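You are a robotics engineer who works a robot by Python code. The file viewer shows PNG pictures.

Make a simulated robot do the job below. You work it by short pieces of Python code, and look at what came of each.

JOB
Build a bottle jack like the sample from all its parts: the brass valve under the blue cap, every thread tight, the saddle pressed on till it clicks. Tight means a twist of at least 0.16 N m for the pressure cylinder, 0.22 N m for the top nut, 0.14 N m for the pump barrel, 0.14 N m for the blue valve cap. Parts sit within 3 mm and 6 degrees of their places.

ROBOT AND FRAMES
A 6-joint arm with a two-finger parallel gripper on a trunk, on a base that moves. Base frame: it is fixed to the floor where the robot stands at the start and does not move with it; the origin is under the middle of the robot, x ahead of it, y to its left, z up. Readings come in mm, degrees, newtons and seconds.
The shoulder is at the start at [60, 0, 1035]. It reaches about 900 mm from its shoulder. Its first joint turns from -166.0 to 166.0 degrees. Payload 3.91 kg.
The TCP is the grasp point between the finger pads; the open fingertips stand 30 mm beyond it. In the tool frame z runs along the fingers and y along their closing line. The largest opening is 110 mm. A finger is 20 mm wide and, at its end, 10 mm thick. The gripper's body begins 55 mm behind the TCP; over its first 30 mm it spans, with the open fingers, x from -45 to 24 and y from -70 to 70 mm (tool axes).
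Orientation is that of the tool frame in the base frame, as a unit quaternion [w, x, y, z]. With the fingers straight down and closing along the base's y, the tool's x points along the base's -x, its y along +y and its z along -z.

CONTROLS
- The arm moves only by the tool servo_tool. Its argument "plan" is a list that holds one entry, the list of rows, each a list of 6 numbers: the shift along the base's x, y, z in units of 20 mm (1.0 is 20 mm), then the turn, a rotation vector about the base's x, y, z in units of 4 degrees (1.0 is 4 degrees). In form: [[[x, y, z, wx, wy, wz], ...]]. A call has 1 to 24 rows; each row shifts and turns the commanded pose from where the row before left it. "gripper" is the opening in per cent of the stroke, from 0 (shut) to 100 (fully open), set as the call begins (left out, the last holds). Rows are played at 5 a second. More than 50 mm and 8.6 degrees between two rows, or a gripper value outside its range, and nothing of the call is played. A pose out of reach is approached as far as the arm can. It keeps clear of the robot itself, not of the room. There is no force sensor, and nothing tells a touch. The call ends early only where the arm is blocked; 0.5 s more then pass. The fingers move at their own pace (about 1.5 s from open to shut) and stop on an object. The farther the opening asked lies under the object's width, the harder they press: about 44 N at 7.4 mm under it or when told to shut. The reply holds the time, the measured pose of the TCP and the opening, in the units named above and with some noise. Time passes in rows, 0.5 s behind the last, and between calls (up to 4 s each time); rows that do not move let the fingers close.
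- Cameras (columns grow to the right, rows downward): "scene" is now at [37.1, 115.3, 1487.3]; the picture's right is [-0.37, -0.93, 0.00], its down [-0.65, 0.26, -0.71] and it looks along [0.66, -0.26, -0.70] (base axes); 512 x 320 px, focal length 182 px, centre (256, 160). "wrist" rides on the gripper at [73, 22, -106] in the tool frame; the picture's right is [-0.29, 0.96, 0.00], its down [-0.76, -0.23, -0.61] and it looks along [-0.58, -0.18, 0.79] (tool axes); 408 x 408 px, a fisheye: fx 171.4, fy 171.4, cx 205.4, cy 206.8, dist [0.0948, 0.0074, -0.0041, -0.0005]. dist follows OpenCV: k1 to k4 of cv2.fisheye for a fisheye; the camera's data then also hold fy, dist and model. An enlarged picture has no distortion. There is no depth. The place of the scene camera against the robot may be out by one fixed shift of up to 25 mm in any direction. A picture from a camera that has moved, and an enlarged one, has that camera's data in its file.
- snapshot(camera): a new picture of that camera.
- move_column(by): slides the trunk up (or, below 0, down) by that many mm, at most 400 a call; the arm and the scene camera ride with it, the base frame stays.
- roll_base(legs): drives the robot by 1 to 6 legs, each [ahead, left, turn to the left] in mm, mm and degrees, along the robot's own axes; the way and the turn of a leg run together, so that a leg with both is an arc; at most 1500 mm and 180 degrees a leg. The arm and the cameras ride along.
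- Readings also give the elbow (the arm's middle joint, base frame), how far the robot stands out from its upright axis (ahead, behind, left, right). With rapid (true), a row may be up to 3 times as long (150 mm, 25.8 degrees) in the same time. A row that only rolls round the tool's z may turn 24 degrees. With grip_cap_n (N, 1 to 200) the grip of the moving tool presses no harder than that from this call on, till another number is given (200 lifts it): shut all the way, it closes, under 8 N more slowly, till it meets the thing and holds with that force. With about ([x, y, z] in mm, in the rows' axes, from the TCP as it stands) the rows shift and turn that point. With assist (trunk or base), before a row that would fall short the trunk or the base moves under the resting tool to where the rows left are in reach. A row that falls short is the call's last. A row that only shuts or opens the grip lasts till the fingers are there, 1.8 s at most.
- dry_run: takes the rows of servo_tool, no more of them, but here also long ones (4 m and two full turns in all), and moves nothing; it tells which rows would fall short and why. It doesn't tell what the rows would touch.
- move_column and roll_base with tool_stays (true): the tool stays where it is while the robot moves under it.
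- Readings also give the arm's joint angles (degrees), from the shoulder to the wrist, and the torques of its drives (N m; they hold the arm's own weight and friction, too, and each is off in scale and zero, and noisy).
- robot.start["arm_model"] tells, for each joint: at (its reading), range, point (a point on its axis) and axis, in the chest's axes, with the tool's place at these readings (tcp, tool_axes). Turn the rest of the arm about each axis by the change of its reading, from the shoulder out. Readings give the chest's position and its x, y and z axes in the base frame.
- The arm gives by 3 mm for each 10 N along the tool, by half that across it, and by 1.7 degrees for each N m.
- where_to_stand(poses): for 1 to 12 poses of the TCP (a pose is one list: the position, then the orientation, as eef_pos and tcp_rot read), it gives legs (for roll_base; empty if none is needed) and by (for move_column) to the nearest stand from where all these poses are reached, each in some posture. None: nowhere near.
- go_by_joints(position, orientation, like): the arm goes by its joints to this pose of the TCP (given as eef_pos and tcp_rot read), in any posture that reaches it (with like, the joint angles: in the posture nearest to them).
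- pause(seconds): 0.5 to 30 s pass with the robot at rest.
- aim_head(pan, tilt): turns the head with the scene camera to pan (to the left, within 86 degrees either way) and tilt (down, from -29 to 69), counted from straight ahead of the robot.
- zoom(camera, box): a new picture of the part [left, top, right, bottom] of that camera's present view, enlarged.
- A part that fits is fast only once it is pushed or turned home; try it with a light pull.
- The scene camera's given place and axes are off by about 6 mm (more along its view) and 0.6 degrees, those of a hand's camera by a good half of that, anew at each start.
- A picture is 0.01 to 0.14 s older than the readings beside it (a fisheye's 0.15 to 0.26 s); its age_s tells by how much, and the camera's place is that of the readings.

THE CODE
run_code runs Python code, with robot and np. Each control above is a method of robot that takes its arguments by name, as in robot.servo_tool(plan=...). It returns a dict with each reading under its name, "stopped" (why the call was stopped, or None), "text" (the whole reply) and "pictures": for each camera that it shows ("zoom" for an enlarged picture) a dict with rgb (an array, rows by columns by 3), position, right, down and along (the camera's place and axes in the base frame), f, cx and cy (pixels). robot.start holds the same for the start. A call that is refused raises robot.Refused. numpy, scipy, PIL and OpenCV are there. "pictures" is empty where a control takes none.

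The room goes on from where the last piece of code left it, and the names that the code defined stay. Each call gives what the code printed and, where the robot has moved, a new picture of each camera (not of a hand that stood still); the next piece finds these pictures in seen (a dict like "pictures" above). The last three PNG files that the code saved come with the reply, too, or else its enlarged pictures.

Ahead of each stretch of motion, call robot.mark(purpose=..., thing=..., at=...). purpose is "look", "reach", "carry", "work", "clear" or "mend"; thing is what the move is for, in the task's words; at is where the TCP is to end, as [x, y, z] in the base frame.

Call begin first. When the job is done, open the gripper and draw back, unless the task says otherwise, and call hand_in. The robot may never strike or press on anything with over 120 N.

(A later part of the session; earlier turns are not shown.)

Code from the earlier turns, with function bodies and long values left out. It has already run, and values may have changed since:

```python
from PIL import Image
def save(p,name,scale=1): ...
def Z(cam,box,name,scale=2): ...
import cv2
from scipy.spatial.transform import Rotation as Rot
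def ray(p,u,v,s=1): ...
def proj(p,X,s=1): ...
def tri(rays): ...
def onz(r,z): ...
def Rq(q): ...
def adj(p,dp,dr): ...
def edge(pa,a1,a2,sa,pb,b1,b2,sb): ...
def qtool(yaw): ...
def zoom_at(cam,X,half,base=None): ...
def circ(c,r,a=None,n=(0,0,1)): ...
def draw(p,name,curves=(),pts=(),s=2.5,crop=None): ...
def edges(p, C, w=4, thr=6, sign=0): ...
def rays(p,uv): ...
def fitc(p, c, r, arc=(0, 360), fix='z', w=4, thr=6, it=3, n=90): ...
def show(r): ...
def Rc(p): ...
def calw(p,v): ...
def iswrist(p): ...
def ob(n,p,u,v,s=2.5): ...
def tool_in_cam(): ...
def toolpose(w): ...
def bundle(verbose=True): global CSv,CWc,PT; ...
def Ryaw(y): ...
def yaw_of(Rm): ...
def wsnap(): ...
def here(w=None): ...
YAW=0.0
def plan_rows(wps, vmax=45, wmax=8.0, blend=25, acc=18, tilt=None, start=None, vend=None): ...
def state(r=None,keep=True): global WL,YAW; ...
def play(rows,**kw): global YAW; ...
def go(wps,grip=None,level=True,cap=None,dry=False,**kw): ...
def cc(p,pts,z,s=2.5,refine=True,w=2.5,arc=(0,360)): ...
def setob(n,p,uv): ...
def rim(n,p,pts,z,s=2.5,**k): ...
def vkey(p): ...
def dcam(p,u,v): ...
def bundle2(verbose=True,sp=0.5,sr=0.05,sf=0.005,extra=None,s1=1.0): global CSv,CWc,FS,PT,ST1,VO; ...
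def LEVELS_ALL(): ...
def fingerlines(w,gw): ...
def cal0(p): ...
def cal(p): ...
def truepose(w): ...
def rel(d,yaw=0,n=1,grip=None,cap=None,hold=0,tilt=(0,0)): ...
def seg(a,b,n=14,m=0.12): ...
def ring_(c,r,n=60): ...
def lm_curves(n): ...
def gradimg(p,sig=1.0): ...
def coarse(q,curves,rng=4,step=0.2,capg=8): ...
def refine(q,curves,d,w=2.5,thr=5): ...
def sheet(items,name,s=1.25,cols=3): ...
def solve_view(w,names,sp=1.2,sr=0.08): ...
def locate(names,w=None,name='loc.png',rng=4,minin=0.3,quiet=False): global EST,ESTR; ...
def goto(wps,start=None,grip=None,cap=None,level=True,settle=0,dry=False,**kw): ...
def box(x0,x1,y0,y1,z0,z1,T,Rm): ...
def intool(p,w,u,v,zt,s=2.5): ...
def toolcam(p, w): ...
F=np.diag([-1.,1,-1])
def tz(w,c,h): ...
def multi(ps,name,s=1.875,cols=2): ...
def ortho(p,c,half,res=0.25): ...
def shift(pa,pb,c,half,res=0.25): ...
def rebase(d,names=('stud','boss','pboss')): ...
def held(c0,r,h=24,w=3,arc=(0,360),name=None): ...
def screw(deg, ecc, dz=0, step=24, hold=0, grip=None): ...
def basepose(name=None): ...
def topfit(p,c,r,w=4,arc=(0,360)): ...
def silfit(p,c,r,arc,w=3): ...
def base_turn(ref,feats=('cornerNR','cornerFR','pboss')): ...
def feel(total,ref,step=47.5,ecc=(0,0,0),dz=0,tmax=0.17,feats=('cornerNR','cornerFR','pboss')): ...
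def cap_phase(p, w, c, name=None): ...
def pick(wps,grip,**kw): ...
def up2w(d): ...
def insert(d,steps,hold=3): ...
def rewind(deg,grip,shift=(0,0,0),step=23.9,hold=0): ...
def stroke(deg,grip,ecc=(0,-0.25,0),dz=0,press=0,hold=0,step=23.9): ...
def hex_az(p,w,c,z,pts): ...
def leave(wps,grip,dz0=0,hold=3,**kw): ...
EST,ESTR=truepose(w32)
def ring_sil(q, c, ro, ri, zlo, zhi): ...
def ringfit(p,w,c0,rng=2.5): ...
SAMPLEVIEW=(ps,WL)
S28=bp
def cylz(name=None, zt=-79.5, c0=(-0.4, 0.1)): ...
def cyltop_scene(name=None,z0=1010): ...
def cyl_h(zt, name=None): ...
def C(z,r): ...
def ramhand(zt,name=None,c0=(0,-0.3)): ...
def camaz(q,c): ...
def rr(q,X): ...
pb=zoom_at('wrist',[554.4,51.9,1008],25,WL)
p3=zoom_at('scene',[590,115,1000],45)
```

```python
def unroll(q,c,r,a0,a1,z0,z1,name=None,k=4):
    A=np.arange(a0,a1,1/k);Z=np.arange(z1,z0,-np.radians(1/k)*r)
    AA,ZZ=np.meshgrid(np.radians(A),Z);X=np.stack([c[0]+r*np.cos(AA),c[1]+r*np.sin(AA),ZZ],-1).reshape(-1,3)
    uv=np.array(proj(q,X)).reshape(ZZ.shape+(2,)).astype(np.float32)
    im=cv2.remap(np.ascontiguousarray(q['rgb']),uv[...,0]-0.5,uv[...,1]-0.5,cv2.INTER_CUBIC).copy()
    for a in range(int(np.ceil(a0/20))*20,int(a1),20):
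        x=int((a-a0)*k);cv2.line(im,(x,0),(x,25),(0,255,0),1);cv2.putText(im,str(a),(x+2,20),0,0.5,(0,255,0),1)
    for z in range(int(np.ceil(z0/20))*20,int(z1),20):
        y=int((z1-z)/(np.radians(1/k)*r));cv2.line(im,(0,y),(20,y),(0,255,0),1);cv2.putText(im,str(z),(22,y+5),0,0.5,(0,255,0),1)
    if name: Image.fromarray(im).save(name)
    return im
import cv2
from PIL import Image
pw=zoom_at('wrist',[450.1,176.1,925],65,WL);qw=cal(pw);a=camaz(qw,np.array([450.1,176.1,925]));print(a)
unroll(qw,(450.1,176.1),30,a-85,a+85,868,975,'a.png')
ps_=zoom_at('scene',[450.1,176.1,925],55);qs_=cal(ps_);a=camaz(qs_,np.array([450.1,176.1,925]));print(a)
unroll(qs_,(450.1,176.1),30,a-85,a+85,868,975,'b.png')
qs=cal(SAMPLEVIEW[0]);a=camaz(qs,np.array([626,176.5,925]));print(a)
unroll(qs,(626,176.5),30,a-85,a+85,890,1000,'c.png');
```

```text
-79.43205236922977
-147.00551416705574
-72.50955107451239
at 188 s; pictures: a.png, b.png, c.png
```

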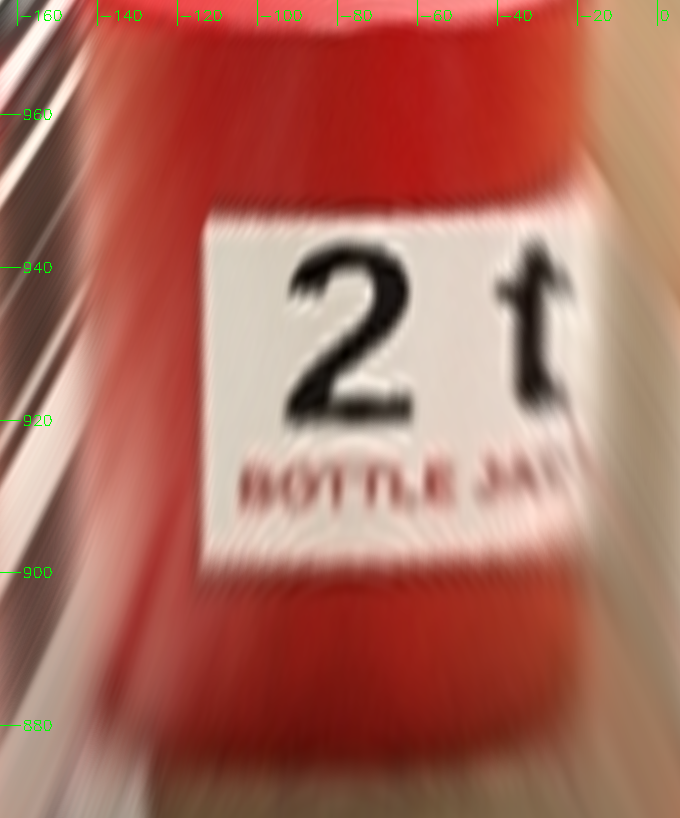

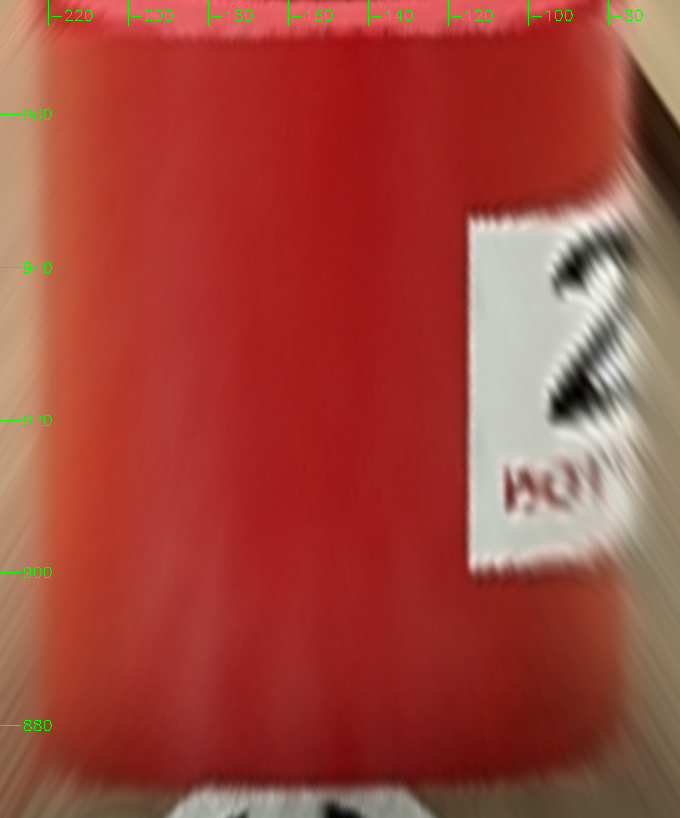

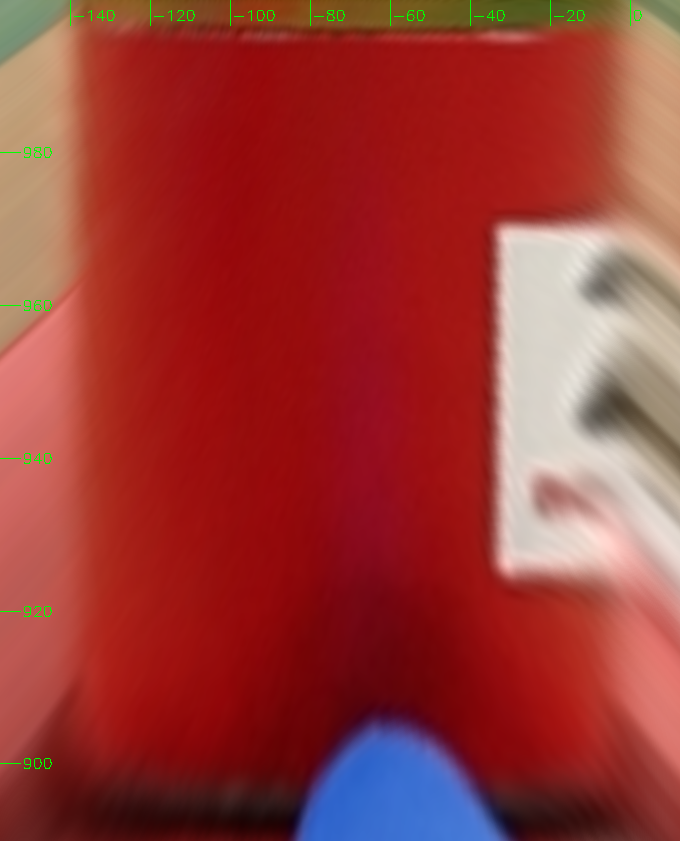

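```python
robot.mark(purpose='reach',thing='red sleeve',at=[450.1,176.3,1008])
st=[554.3,52.0,1042.3-4.5+3.8]
rows=plan_rows([(554.3,52,1082,YAW),(470,152,1062,30),(450.1,176.4,1008,32)],start=st+[YAW],blend=[12,35],vend=10)
pre=np.zeros((3,6));pre[0,2]=3.8/20
rows=np.vstack([pre,rows,np.zeros((3,6))])
print(np.round(np.cumsum(rows[3:,:3]*20,0)+st,1))
r=play(rows,gripper=76/1.1);state(r)
locate(['vhole','sleeve top','nut top','s cap'],name='loc.png')
p3=zoom_at('scene',[590,115,1000],45);save(p3,'c.png',2.5)
```

```text
[[ 554.3   52.  1051. ]
 [ 553.6   52.9 1075.9]
 [ 529.7   81.2 1076.2]
 [ 504.7  110.9 1070.2]
 [ 480.1  140.1 1061.9]
 [ 464.1  159.2 1043.4]
 [ 456.2  168.9 1024.6]
 [ 451.8  174.4 1012.5]
 [ 450.1  176.4 1008. ]
 [ 450.1  176.4 1008. ]
 [ 450.1  176.4 1008. ]
 [ 450.1  176.4 1008. ]]
t 191.4 stop None eef [451.3, 175.6, 1009.4] w 75.6 q [-49.2, 25.7, 0.0, 87.7, 0.4, 66.4, 17.4] tq [1.37, -12.13, -0.01, -7.36, 0.14, 0.13, 0.04] chest z 1035.0
   TCP [ 451.24  176.95 1007.86] yaw 31.86 tilt [0.3  0.11]
   vhole [1.45 0.33] in 0.13; sleeve top [-0.19  0.97] in 0.73; nut top [-1.01 -1.35] in 0.08; s cap [0.2 1.3] in 0.00
   view offset [ 0.2  -0.92 -0.02 -0.01 -0.   -0.  ] sd [0.61 0.33 1.07]
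   TRUE TCP [ 451.45  176.   1007.84] yaw 31.86 tilt [0.29 0.11]
at 191 s; pictures: scene, wrist, loc.png, c.png
```

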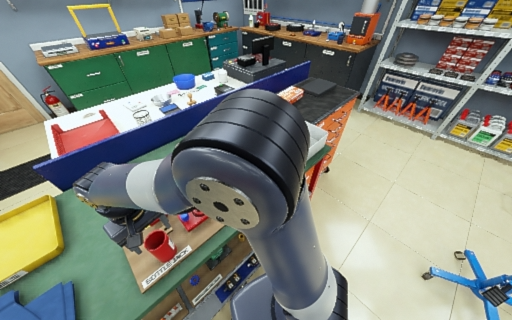

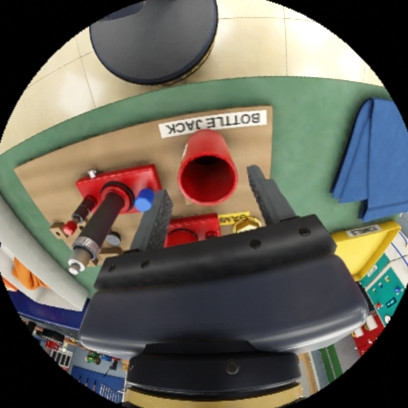

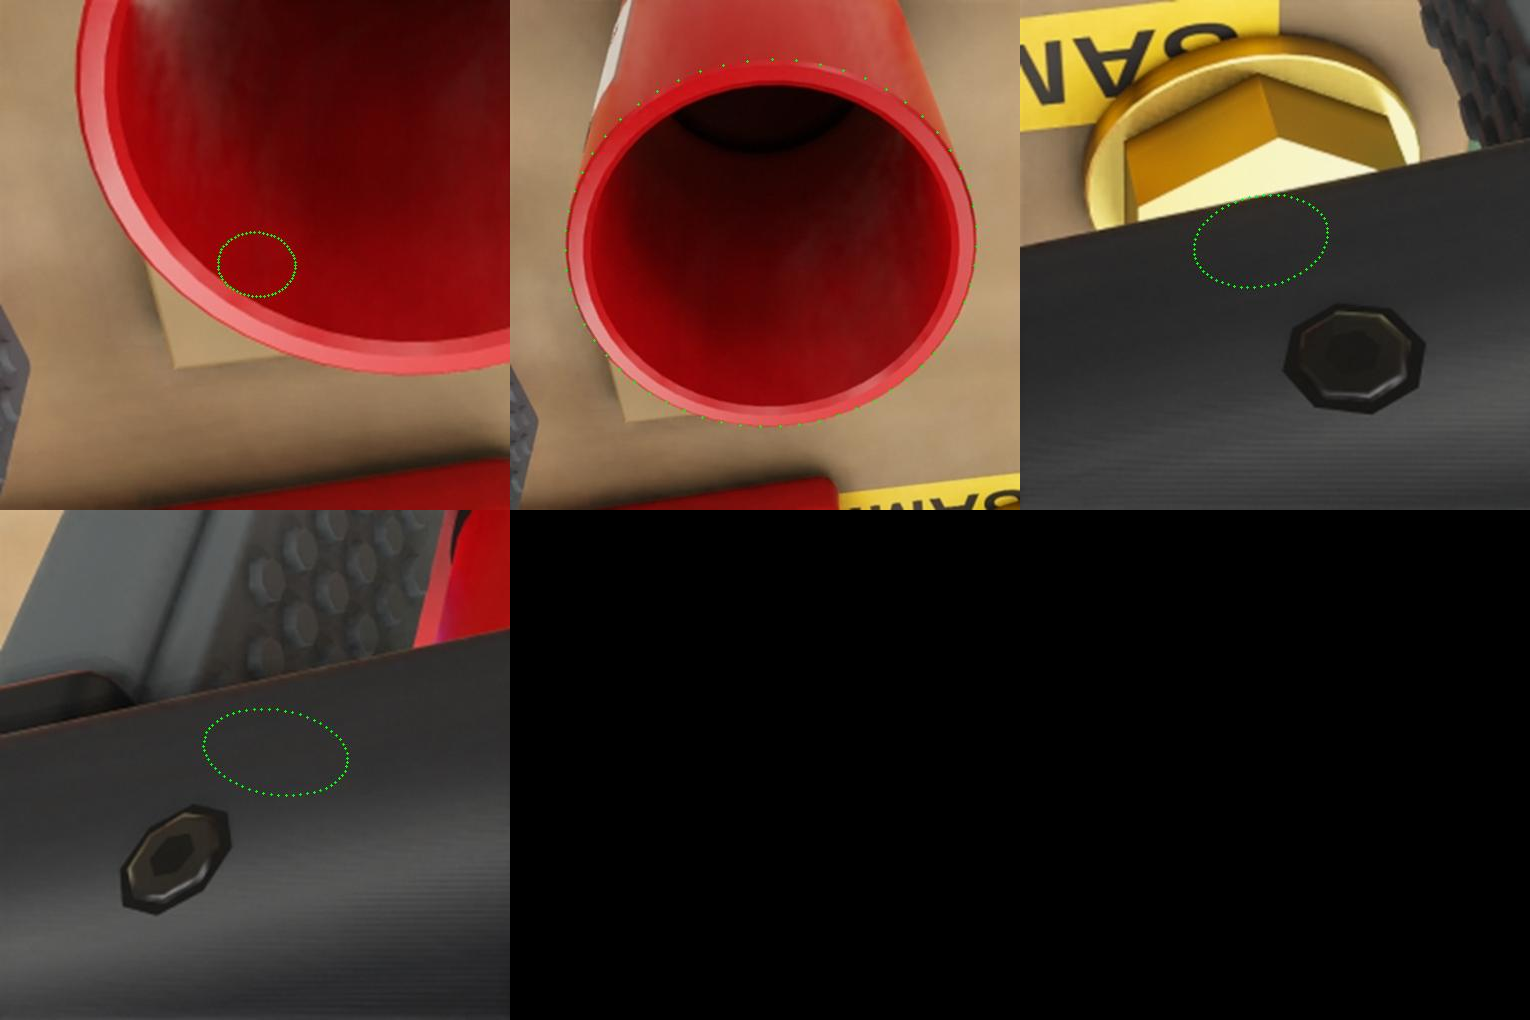

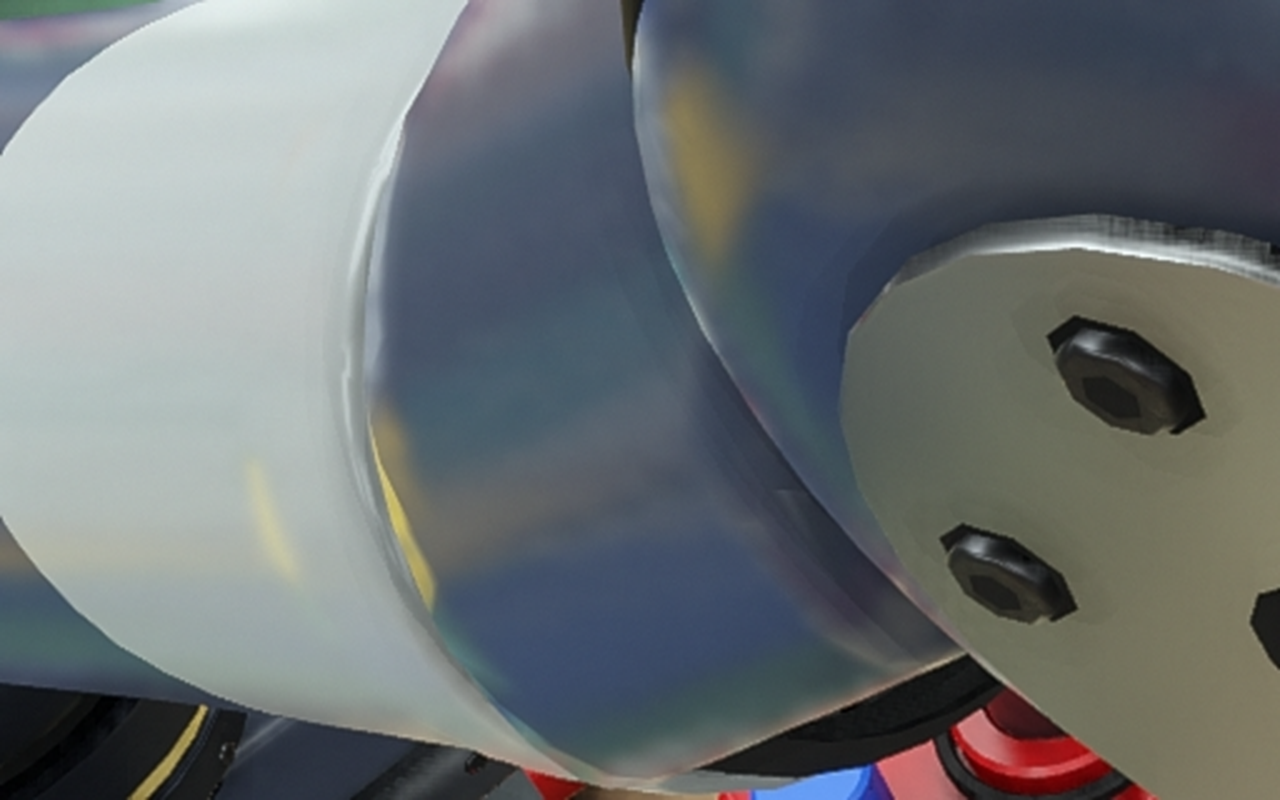

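```python
p=zoom_at('wrist',[468,184,872],22,WL);im=np.clip((p['rgb']/255.)**0.45*255,0,255).astype(np.uint8);q=cal(p);q=dict(q);q['rgb']=im
draw(q,'a.png',[circ([450.1,176.2,870.3],27.2),circ([450.1,176.2,872],25.9)],s=2.5)
p=zoom_at('wrist',PT['sleeve top'],36,WL);q=cal(p)
for r0,dz in[(29.35,0),(27.2,0),(25.9,-1.3)]:
    c,r_,e,m=fitc(q,PT['sleeve top']+[0,0,dz],r0,fix='z',w=4);print(r0,c,r_,m)
c,r_,e,m=fitc(q,PT['sleeve top'],29.35,fix='r',w=4);print(c,m)
save(p,'b.png',2.5)
```

```text
29.35 [449.86 176.49 969.44] 29.242821496455885 0.0626368470612384
27.2 [450.2  176.52 969.44] 26.876402825197463 0.013233603010027295
25.9 [450.35 176.57 968.14] 25.926189085291277 0.01560075459097554
[450.14 176.59 968.91] 0.062095151795031
at 191 s; pictures: a.png, b.png
```

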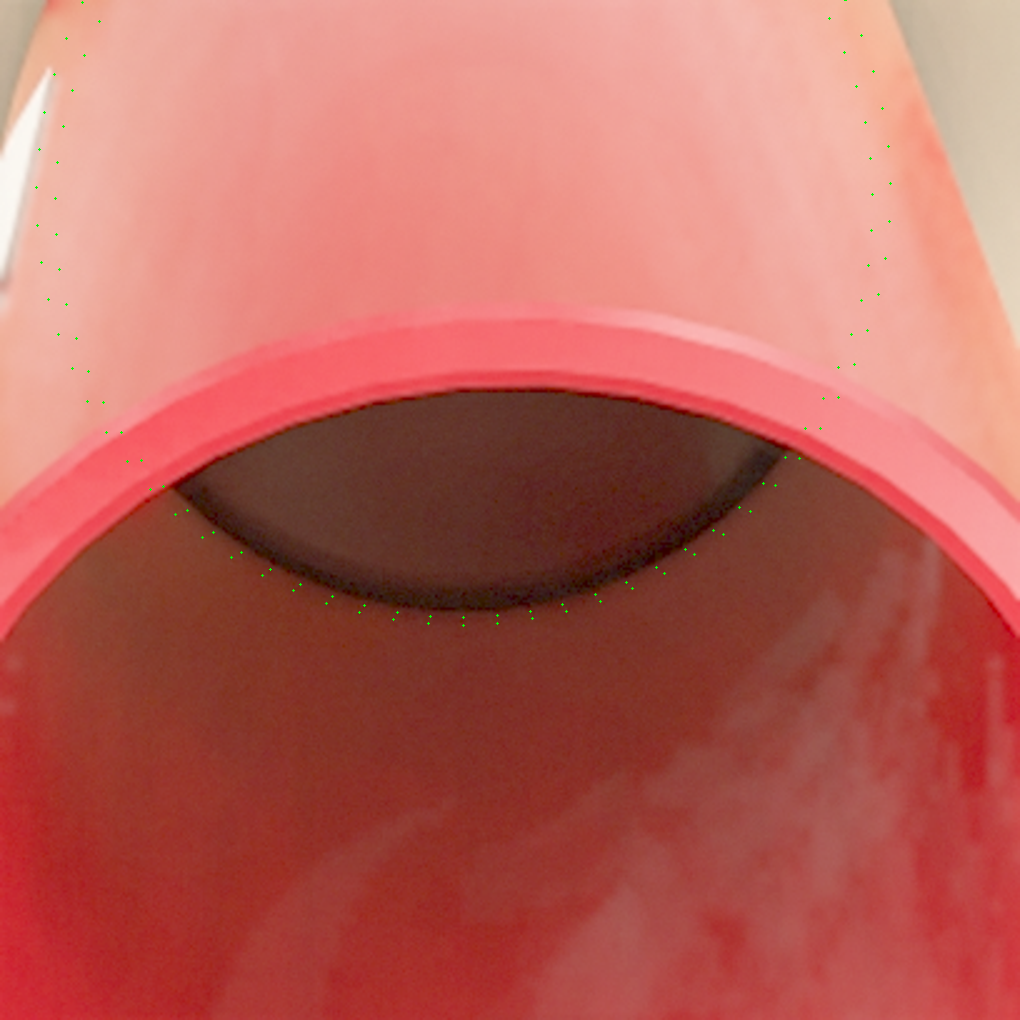

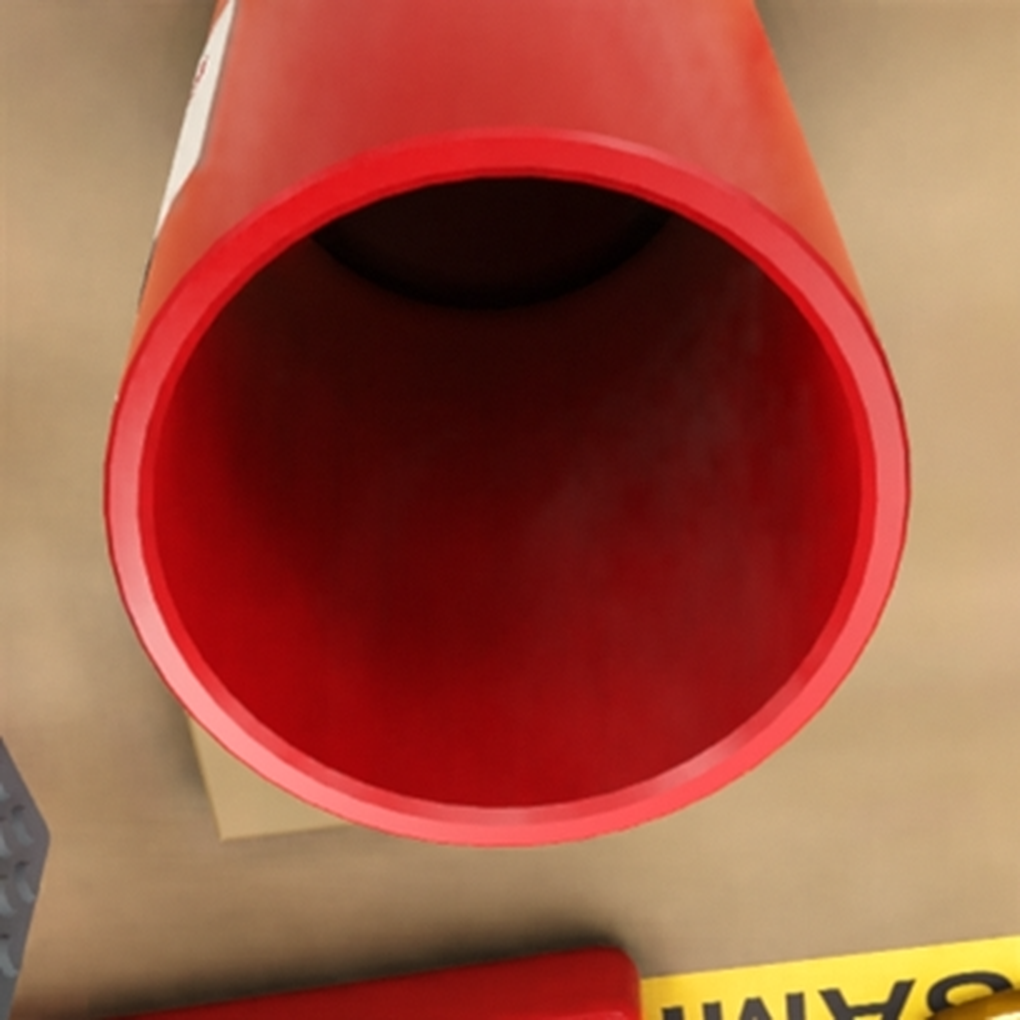

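```python
tgt=np.array([450.2,176.5,963.0])+up2w([0,0.3,0])
robot.mark(purpose='reach',thing='red sleeve',at=tgt.round(1).tolist())
r=goto([(tgt[0]+0.3,tgt[1]+0.3,tgt[2],YAW)],grip=70,level=False,settle=3,vmax=25,vend=7)
def sleevehand(zt,name=None,c0=(0,-0.3)):
    p=tz(WL,[0,0,-zt],36);qt=toolcam(p,WL);c=np.array([c0[0],c0[1],zt])
    cv_=[circ(c,26.88,np.radians(np.linspace(60,300,90))),circ(c-[0,0,1],25.9,np.radians(np.linspace(60,300,90)))]
    d,sc=coarse(qt,cv_,2.5,0.1);d,m,fr,E=refine(qt,cv_,d)
    c2,r2,e,m2=fitc(qt,c+d,26.88,fix='r',w=2,arc=(50,310))
    if name: draw(qt,name,[C+d for C in cv_],s=2.5)
    print('   sleeve top in hand',c+d,'in %.2f'%fr,'free z',c2);return c+d
c=sleevehand(6.2,'a.png')
```

```text
rows 8 aim [450.34 177.05 963.    31.86]
t 193.1 stop None eef [450.9, 177.5, 964.6] w 69.7 q [-49.4, 29.6, 0.0, 90.8, 0.4, 59.6, 17.6] tq [1.57, -12.71, 0.08, -6.53, 0.13, 0.08, 0.02] chest z 1035.0
   TCP [451.44 178.67 964.81] yaw 31.73 tilt [0.24 0.14]
   sleeve top in hand [-0.9  -0.15  6.2 ] in 0.63 free z [-0.7  -0.27  5.82]
at 193 s; pictures: scene, wrist, a.png
```

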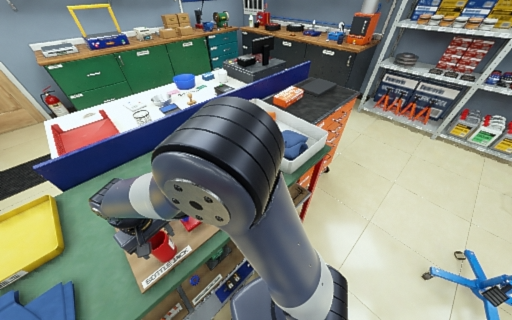

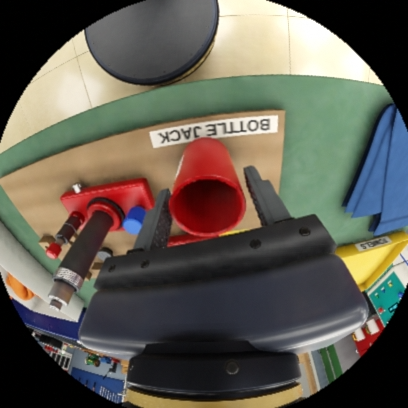

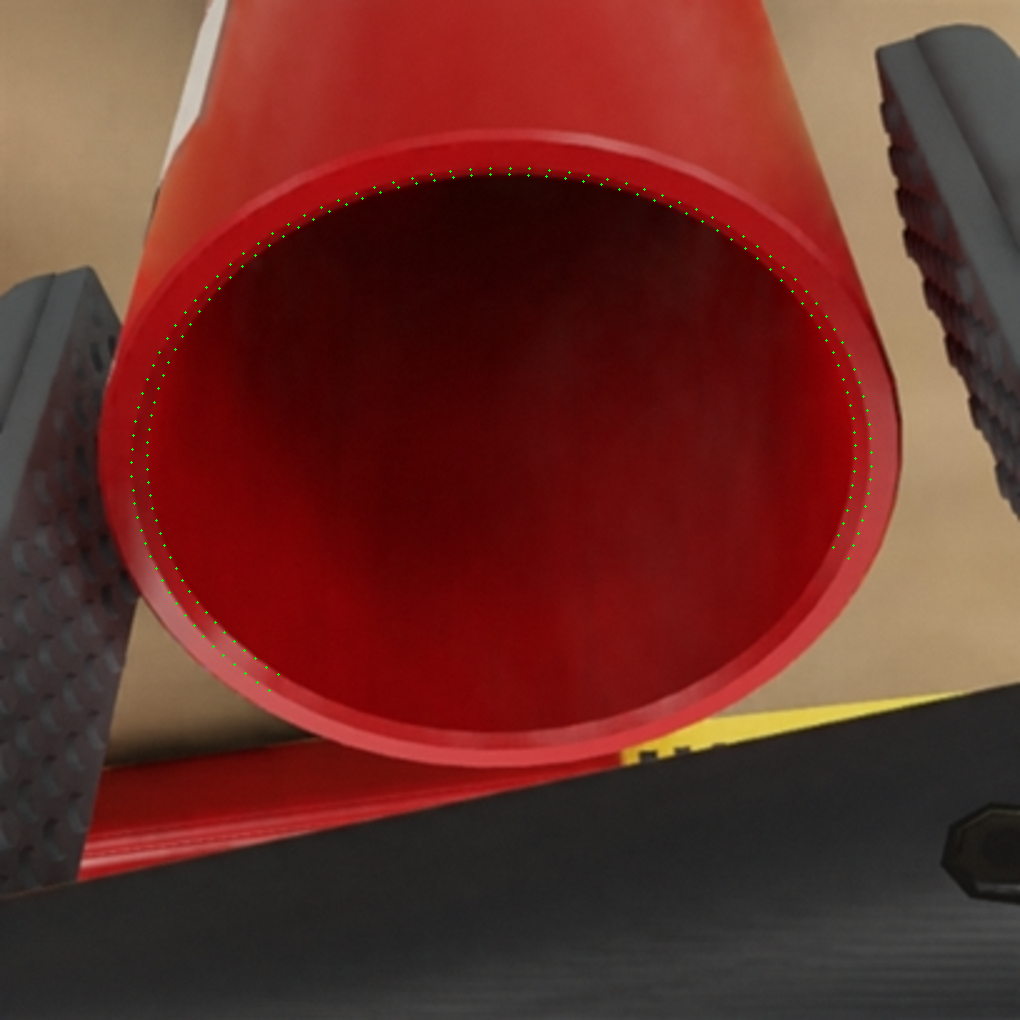

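```python
rows=np.zeros((2,6));rows[0,:3]=up2w([-0.5,0,0])/20
r=play(np.zeros((1,6)),gripper=53.5/1.1);state(r)
c=sleevehand(5.85,None,c0=(-0.7,-0.25))
EST=np.array([450.2,176.5,969.2])-up2w(c);print(EST)
yf=YAW-99
tg=np.array([554.3,52.0,0])-Rot.from_euler('z',yf,degrees=True).apply([c[0],c[1],0]);print(tg,yf)
robot.mark(purpose='carry',thing='red sleeve',at=[round(tg[0],1),round(tg[1],1),987.5])
wps=[(EST[0],EST[1],1040,YAW),(503,113,1150,YAW-55),(tg[0],tg[1],1150,yf),(tg[0],tg[1],1004,yf)]
rows=plan_rows(wps,start=list(EST)+[YAW],blend=[35,30,14],acc=12,vmax=40,vend=8,wmax=8.4)
print(np.round(np.cumsum(rows[:,:3]*20,0)+EST,1))
```

```text
t 194.3 stop None eef [450.9, 177.5, 965.1] w 58.9 q [-49.5, 29.5, 0.0, 90.8, 0.2, 59.6, 17.8] tq [1.53, -11.8, 0.06, -5.99, 0.23, -0.03, 0.0] chest z 1035.1
   TCP [451.59 178.71 964.09] yaw 31.74 tilt [ 0.25 -0.  ]
   sleeve top in hand [-0.99  0.04  5.85] in 0.61 free z [-0.83 -0.04  5.46]
[451.06 176.99 963.35]
[554.65  51.07   0.  ] -67.25544984250624
[[ 451.1  177.   970.5]
 [ 451.1  177.   989.5]
 [ 451.5  176.5 1020.4]
 [ 457.5  169.1 1053.5]
 [ 465.3  159.4 1070.3]
 [ 473.2  149.7 1086.9]
 [ 481.1  140.  1103.5]
 [ 488.9  130.4 1120.1]
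 [ 496.8  120.7 1136.8]
 [ 505.2  110.4 1148.3]
 [ 514.8   98.9 1150. ]
 [ 524.5   87.2 1150. ]
 [ 534.3   75.5 1150. ]
 [ 544.    63.8 1150. ]
 [ 553.8   52.1 1146.4]
 [ 554.6   51.1 1107. ]
 [ 554.6   51.1 1070.5]
 [ 554.6   51.1 1042. ]
 [ 554.6   51.1 1021.4]
 [ 554.6   51.1 1008.8]
 [ 554.6   51.1 1004. ]]
at 194 s; pictures: scene, wrist, 779_zoom.png
```

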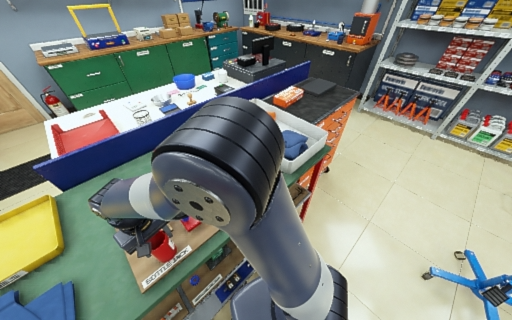

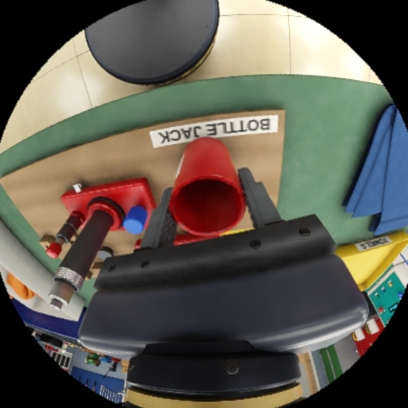

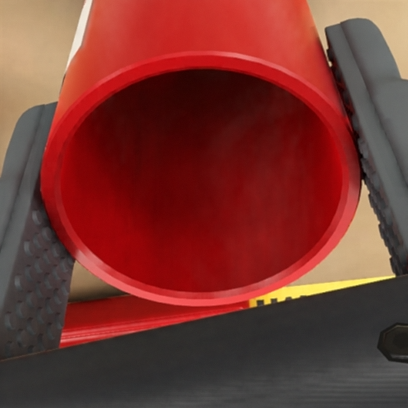

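```python
r1=plan_rows(wps[:2]+[(tg[0],tg[1],1146,yf)],start=list(EST)+[YAW],blend=[35,30],acc=13,vmax=42,vend=20,wmax=8.4)
r2=plan_rows([wps[3]],start=[tg[0],tg[1],1146,yf],acc=12,vmax=35,vend=9)
print(len(r1),len(r2))
rows=np.vstack([r1,r2])
r=play(rows[:24]) 
r=play(np.vstack([rows[24:],np.zeros((1,6))])) if len(rows)>24 else r
state(r)
locate(['vhole','s cap','mycap','saddle','nut top'],name=None)
c=sleevehand(5.85,None,c0=(-0.9,0))
pb=zoom_at('wrist',[554,52,905],42,WL);qb=cal(pb);foot=EST+ESTR@F@np.array([c[0],c[1],-93.1]);print('foot',foot)
draw(qb,'b.png',[circ(foot+[0,0,0.6],29.9),circ([553.9,52,901.6],25.45),circ([553.9,52,891.7],30.5)],s=2.5)
p3=zoom_at('scene',[554,52,905],25);q3=cal(p3);draw(q3,'c.png',[circ(foot+[0,0,0.6],29.9),circ([553.9,52,901.6],25.45)],s=2.5)
```

```text
16 8
t 199.5 stop None eef [553.8, 49.9, 1004.8] w 58.8 q [-27.8, 26.4, 0.0, 87.6, -0.3, 65.9, 94.9] tq [1.89, -14.22, -0.04, -8.3, 0.12, -0.02, -0.01] chest z 1035.0
   TCP [ 554.6    51.54 1003.77] yaw -66.95 tilt [-0.25 -0.25]
nut top no view -23.0 is not a number from 0 to 408
   vhole [-0.23  0.07] in 1.00; s cap [-0.06 -0.16] in 0.55; mycap [1.05 0.57] in 0.47; saddle [-0.12 -0.22] in 0.50
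   view offset [-1.33 -0.22  0.72  0.   -0.02  0.3 ] sd [0.38 0.36 0.39]
   TRUE TCP [ 553.73   51.39 1004.5 ] yaw -66.65 tilt [-0.25 -0.27]
   sleeve top in hand [-1.37  0.22  5.85] in 0.35 free z [-0.83 -0.09  4.68]
foot [553.82  52.33 911.39]
at 199 s; pictures: scene, wrist, b.png, c.png
```

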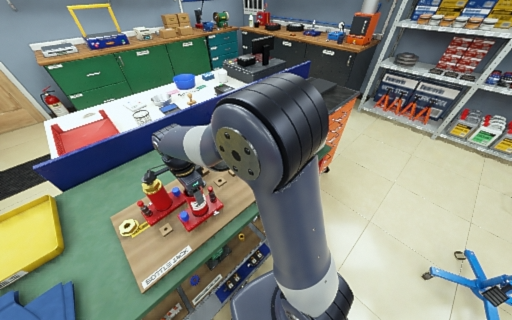

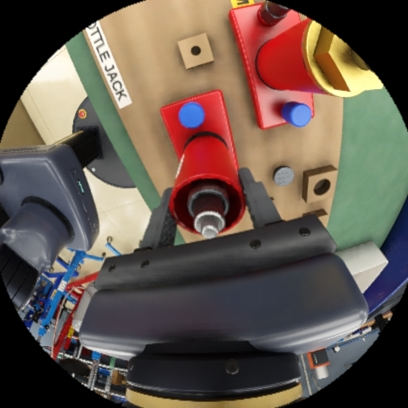

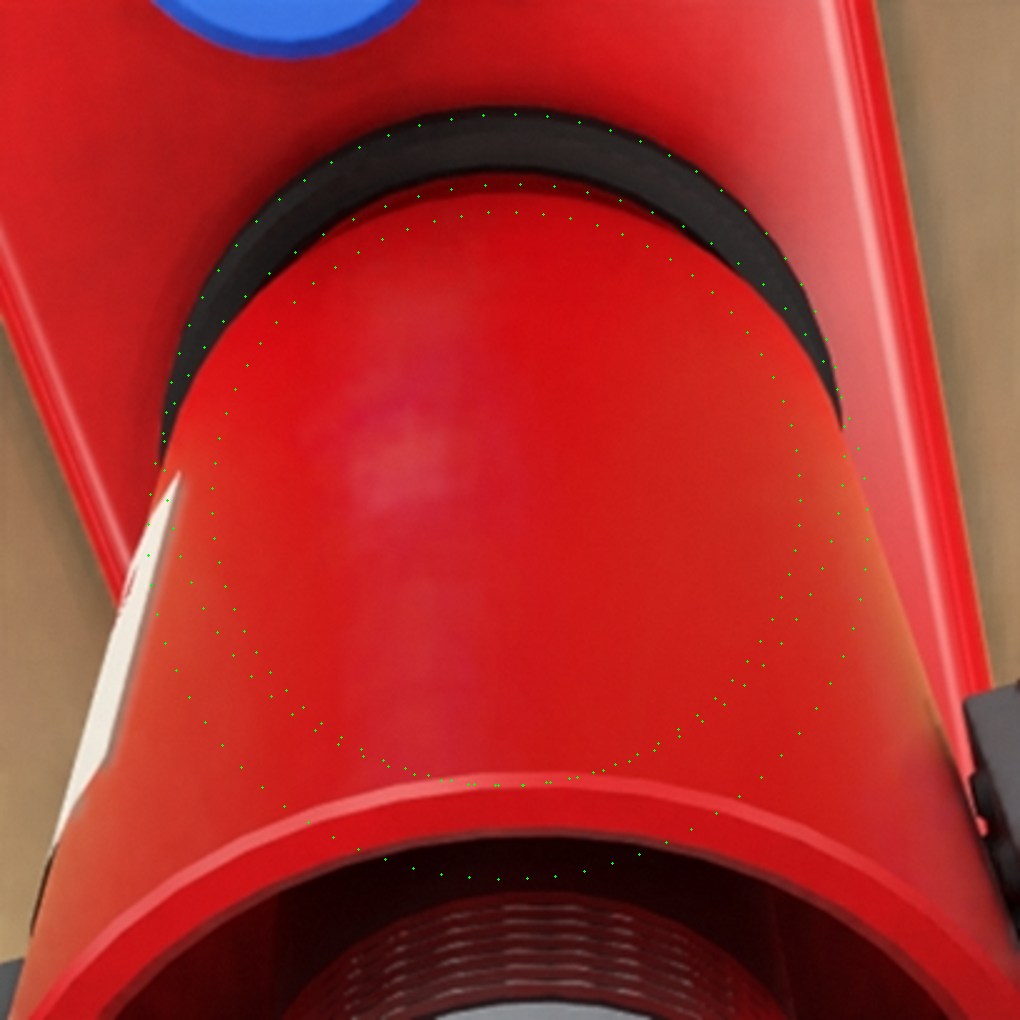

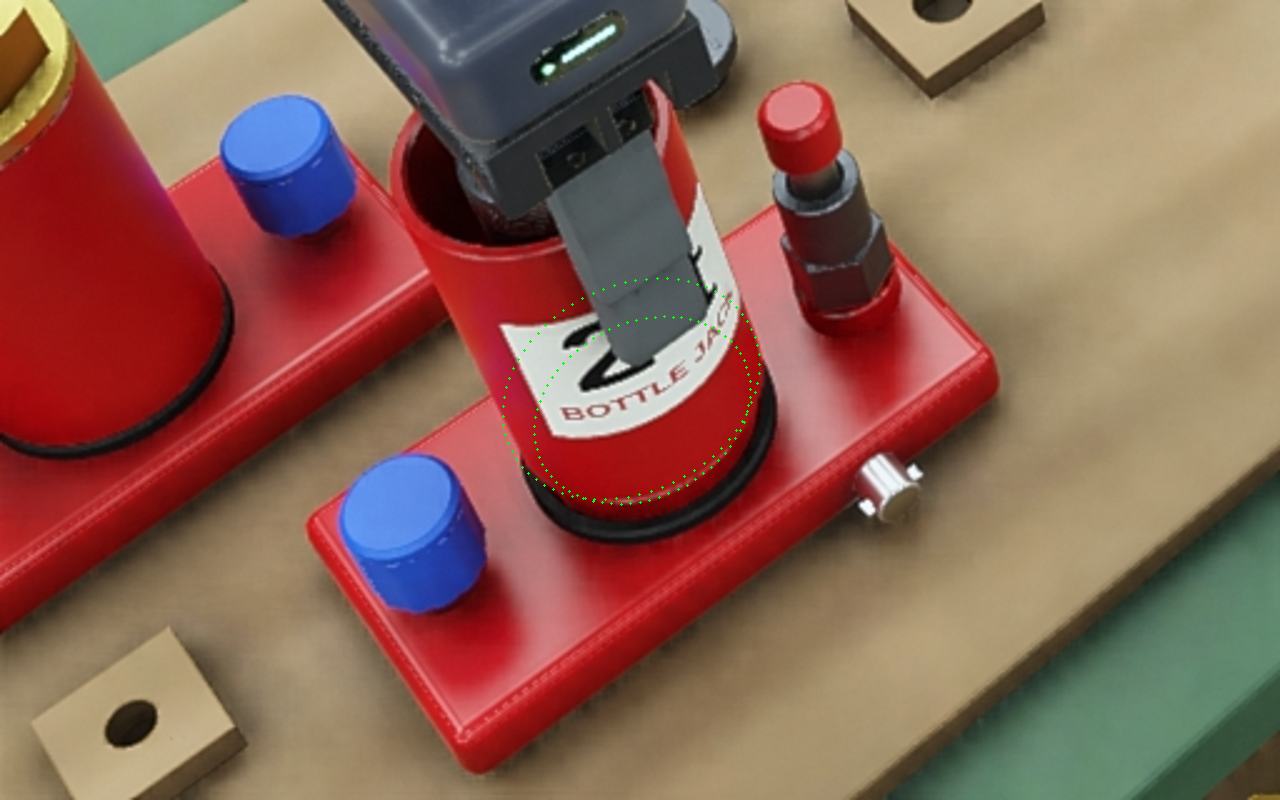

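```python
state()
locate(['vhole','s cap','saddle'],name=None)
p=tz(WL,[0,0,-5],36);qt=toolcam(p,WL)
for r0,dz in[(26.88,0),(25.9,-1),(29.25,0)]:
    c1,r1_,e,m=fitc(qt,np.array([-0.85,0,5.4+dz]),r0,fix='r',w=3,arc=(100,235));print('sleeve top',r0,c1,m)
zc=1008-EST[2]
cv_=[circ([-0.9,0,zc],15.13,np.radians(np.linspace(70,260,70))),circ([-0.9,0,zc],13.42,np.radians(np.linspace(70,260,70)))]
d,sc=coarse(qt,cv_,2.5,0.1);d,m,fr,E=refine(qt,cv_,d);print('cyl top in hand',np.array([-0.9,0,zc])+d,fr)
cc_,r_,e,m=fitc(qt,np.array([-0.9,0,zc])+d,15.13,fix='r',w=2,arc=(70,260));print(cc_,m)
draw(qt,'a.png',[C+d for C in cv_]+[circ(c1,29.25)],s=2.5)
pb=zoom_at('wrist',[554,52,905],42,WL);qf=toolcam(pb,WL)
cf,rf,e,m=fitc(qf,np.array([-0.85,0,-92.9]),29.8,fix='none',w=5,arc=(105,220));print('foot',cf,m)
zr=891.7-EST[2];cr_,rr_,e,m=fitc(qf,np.array([-0.85,0,zr]),30.5,fix='none',w=5,arc=(90,235));print('ring',cr_,m)
print('boss pred',F@ESTR.T@(np.array([554.0,52,902.6])-EST))
draw(qf,'b.png',[circ(cf,29.8),circ(cr_,30.5)],s=2.5)
p3=zoom_at('scene',[554,52,905],25);q3=cal(p3);a=camaz(q3,foot)
cs_,r_,e,m=fitc(q3,np.array([553.9,52,EST[2]-92.9]),29.8,fix='none',w=4,arc=(a-70,a+70));print('scene foot',cs_,m)
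```

```text
TCP [ 554.6    51.54 1003.77] yaw -66.95 tilt [-0.25 -0.25]
   vhole [0.09 0.07] in 1.00; s cap [ 0.04 -0.05] in 0.65; saddle [-0.08 -0.06] in 0.48
   view offset [-0.96 -0.1   0.38 -0.02  0.    0.27] sd [0.34 0.34 0.31]
   TRUE TCP [ 554.02   51.47 1004.18] yaw -66.68 tilt [-0.27 -0.25]
sleeve top 26.88 [-0.19 -0.61  4.12] 0.07094027430663985
sleeve top 25.9 [-0.65 -0.16  3.27] 0.013508695135850957
sleeve top 29.25 [-0.68 -0.29  5.11] 0.06574260672756793
cyl top in hand [-1.11  0.46  3.82] 0.7571428571428571
[-0.55  0.31  2.78] 0.017506888668291865
foot [ -0.69  -0.11 -92.9 ] 0.07648322862091561
ring [  -1.88    0.01 -112.48] 0.07150297322401045
boss pred [  -1.11   -0.02 -101.58]
scene foot [552.2   50.55 911.28] 0.2106127235904296
at 199 s; pictures: a.png, b.png
```

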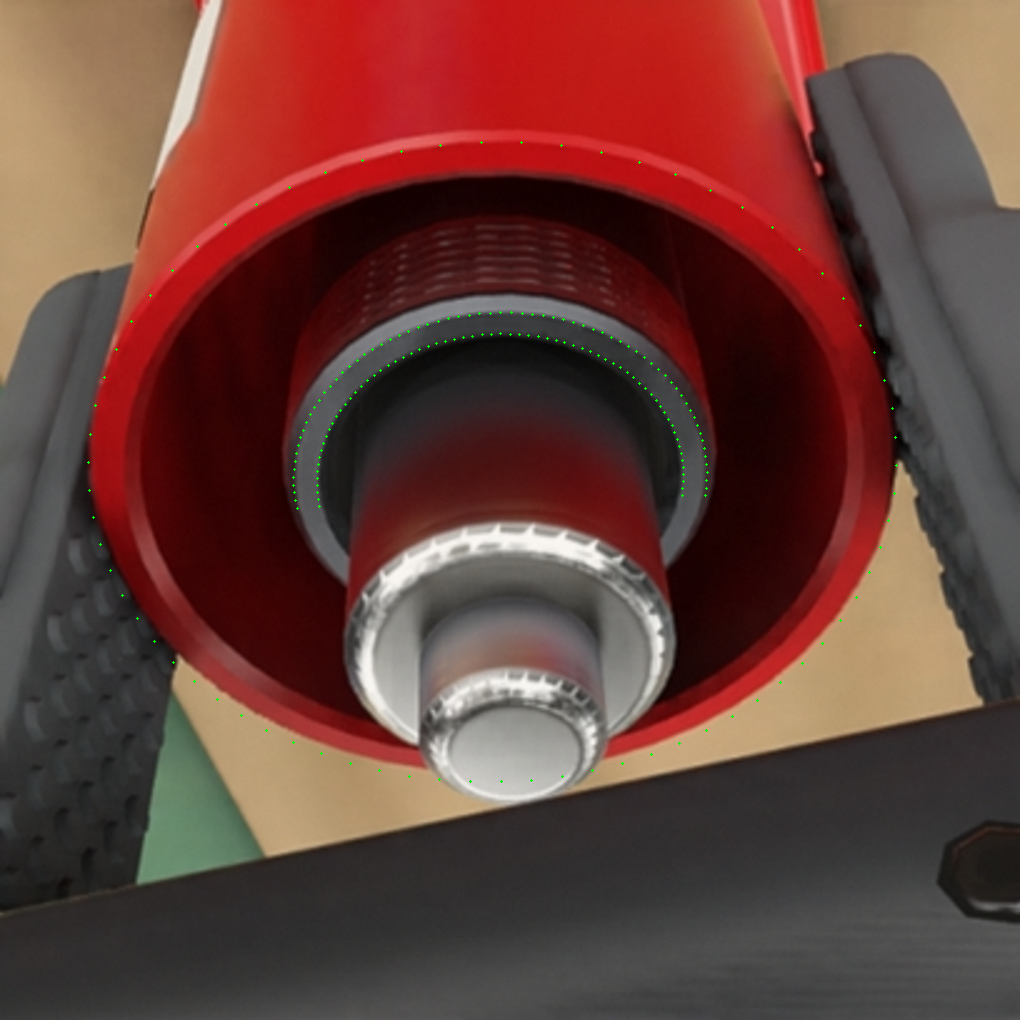

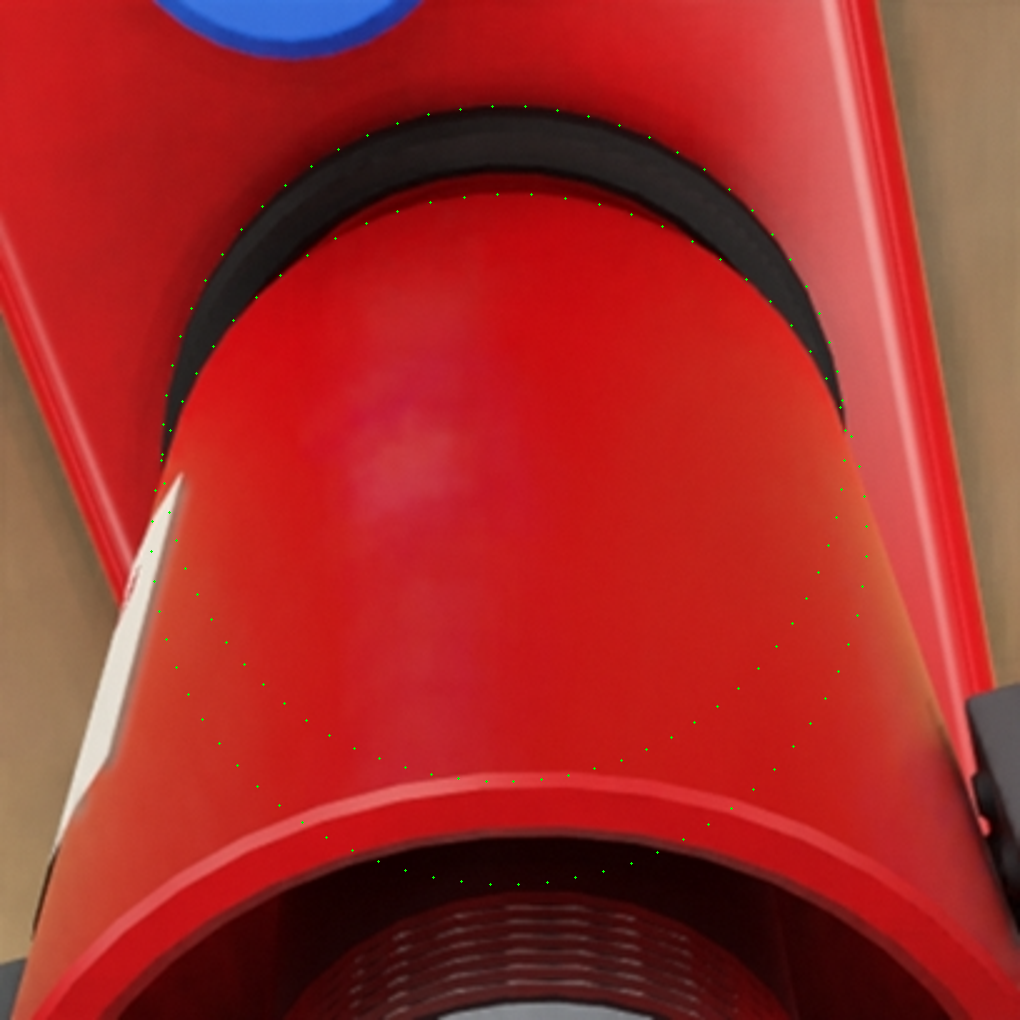

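```python
r=insert(up2w([-0.3,0.2,0]),[3,3,3,4,3,3],hold=2)
locate(['vhole','s cap','saddle'],name=None)
p3=zoom_at('scene',[590,110,940],60);save(p3,'c.png',2.5)
pb=zoom_at('wrist',[554,52,900],42,WL);save(pb,'b.png',2)
mv,p=base_turn(S28,('cornerNL','cornerNR'));print('base',mv)
```

```text
t 201.1 stop None eef [555.4, 51.3, 992.1] w 58.8 q [-27.7, 27.7, 0.0, 88.3, -0.1, 64.0, 94.8] tq [1.0, -9.03, 0.04, -4.68, 0.21, -0.26, -0.02] chest z 1035.2
   TCP [553.7   51.19 991.34] yaw -67.00 tilt [-0.17 -0.07]
   vhole [-0.02  0.11] in 1.00; s cap [ 0.08 -0.05] in 0.55; saddle [-0.12  0.  ] in 0.48
   view offset [ 0.63  0.76 -1.19 -0.02 -0.03  0.29] sd [0.34 0.33 0.3 ]
   TRUE TCP [554.79  51.97 990.19] yaw -66.70 tilt [-0.19 -0.09]
base 1.0976237571250722
at 201 s; pictures: scene, wrist, c.png, b.png
```

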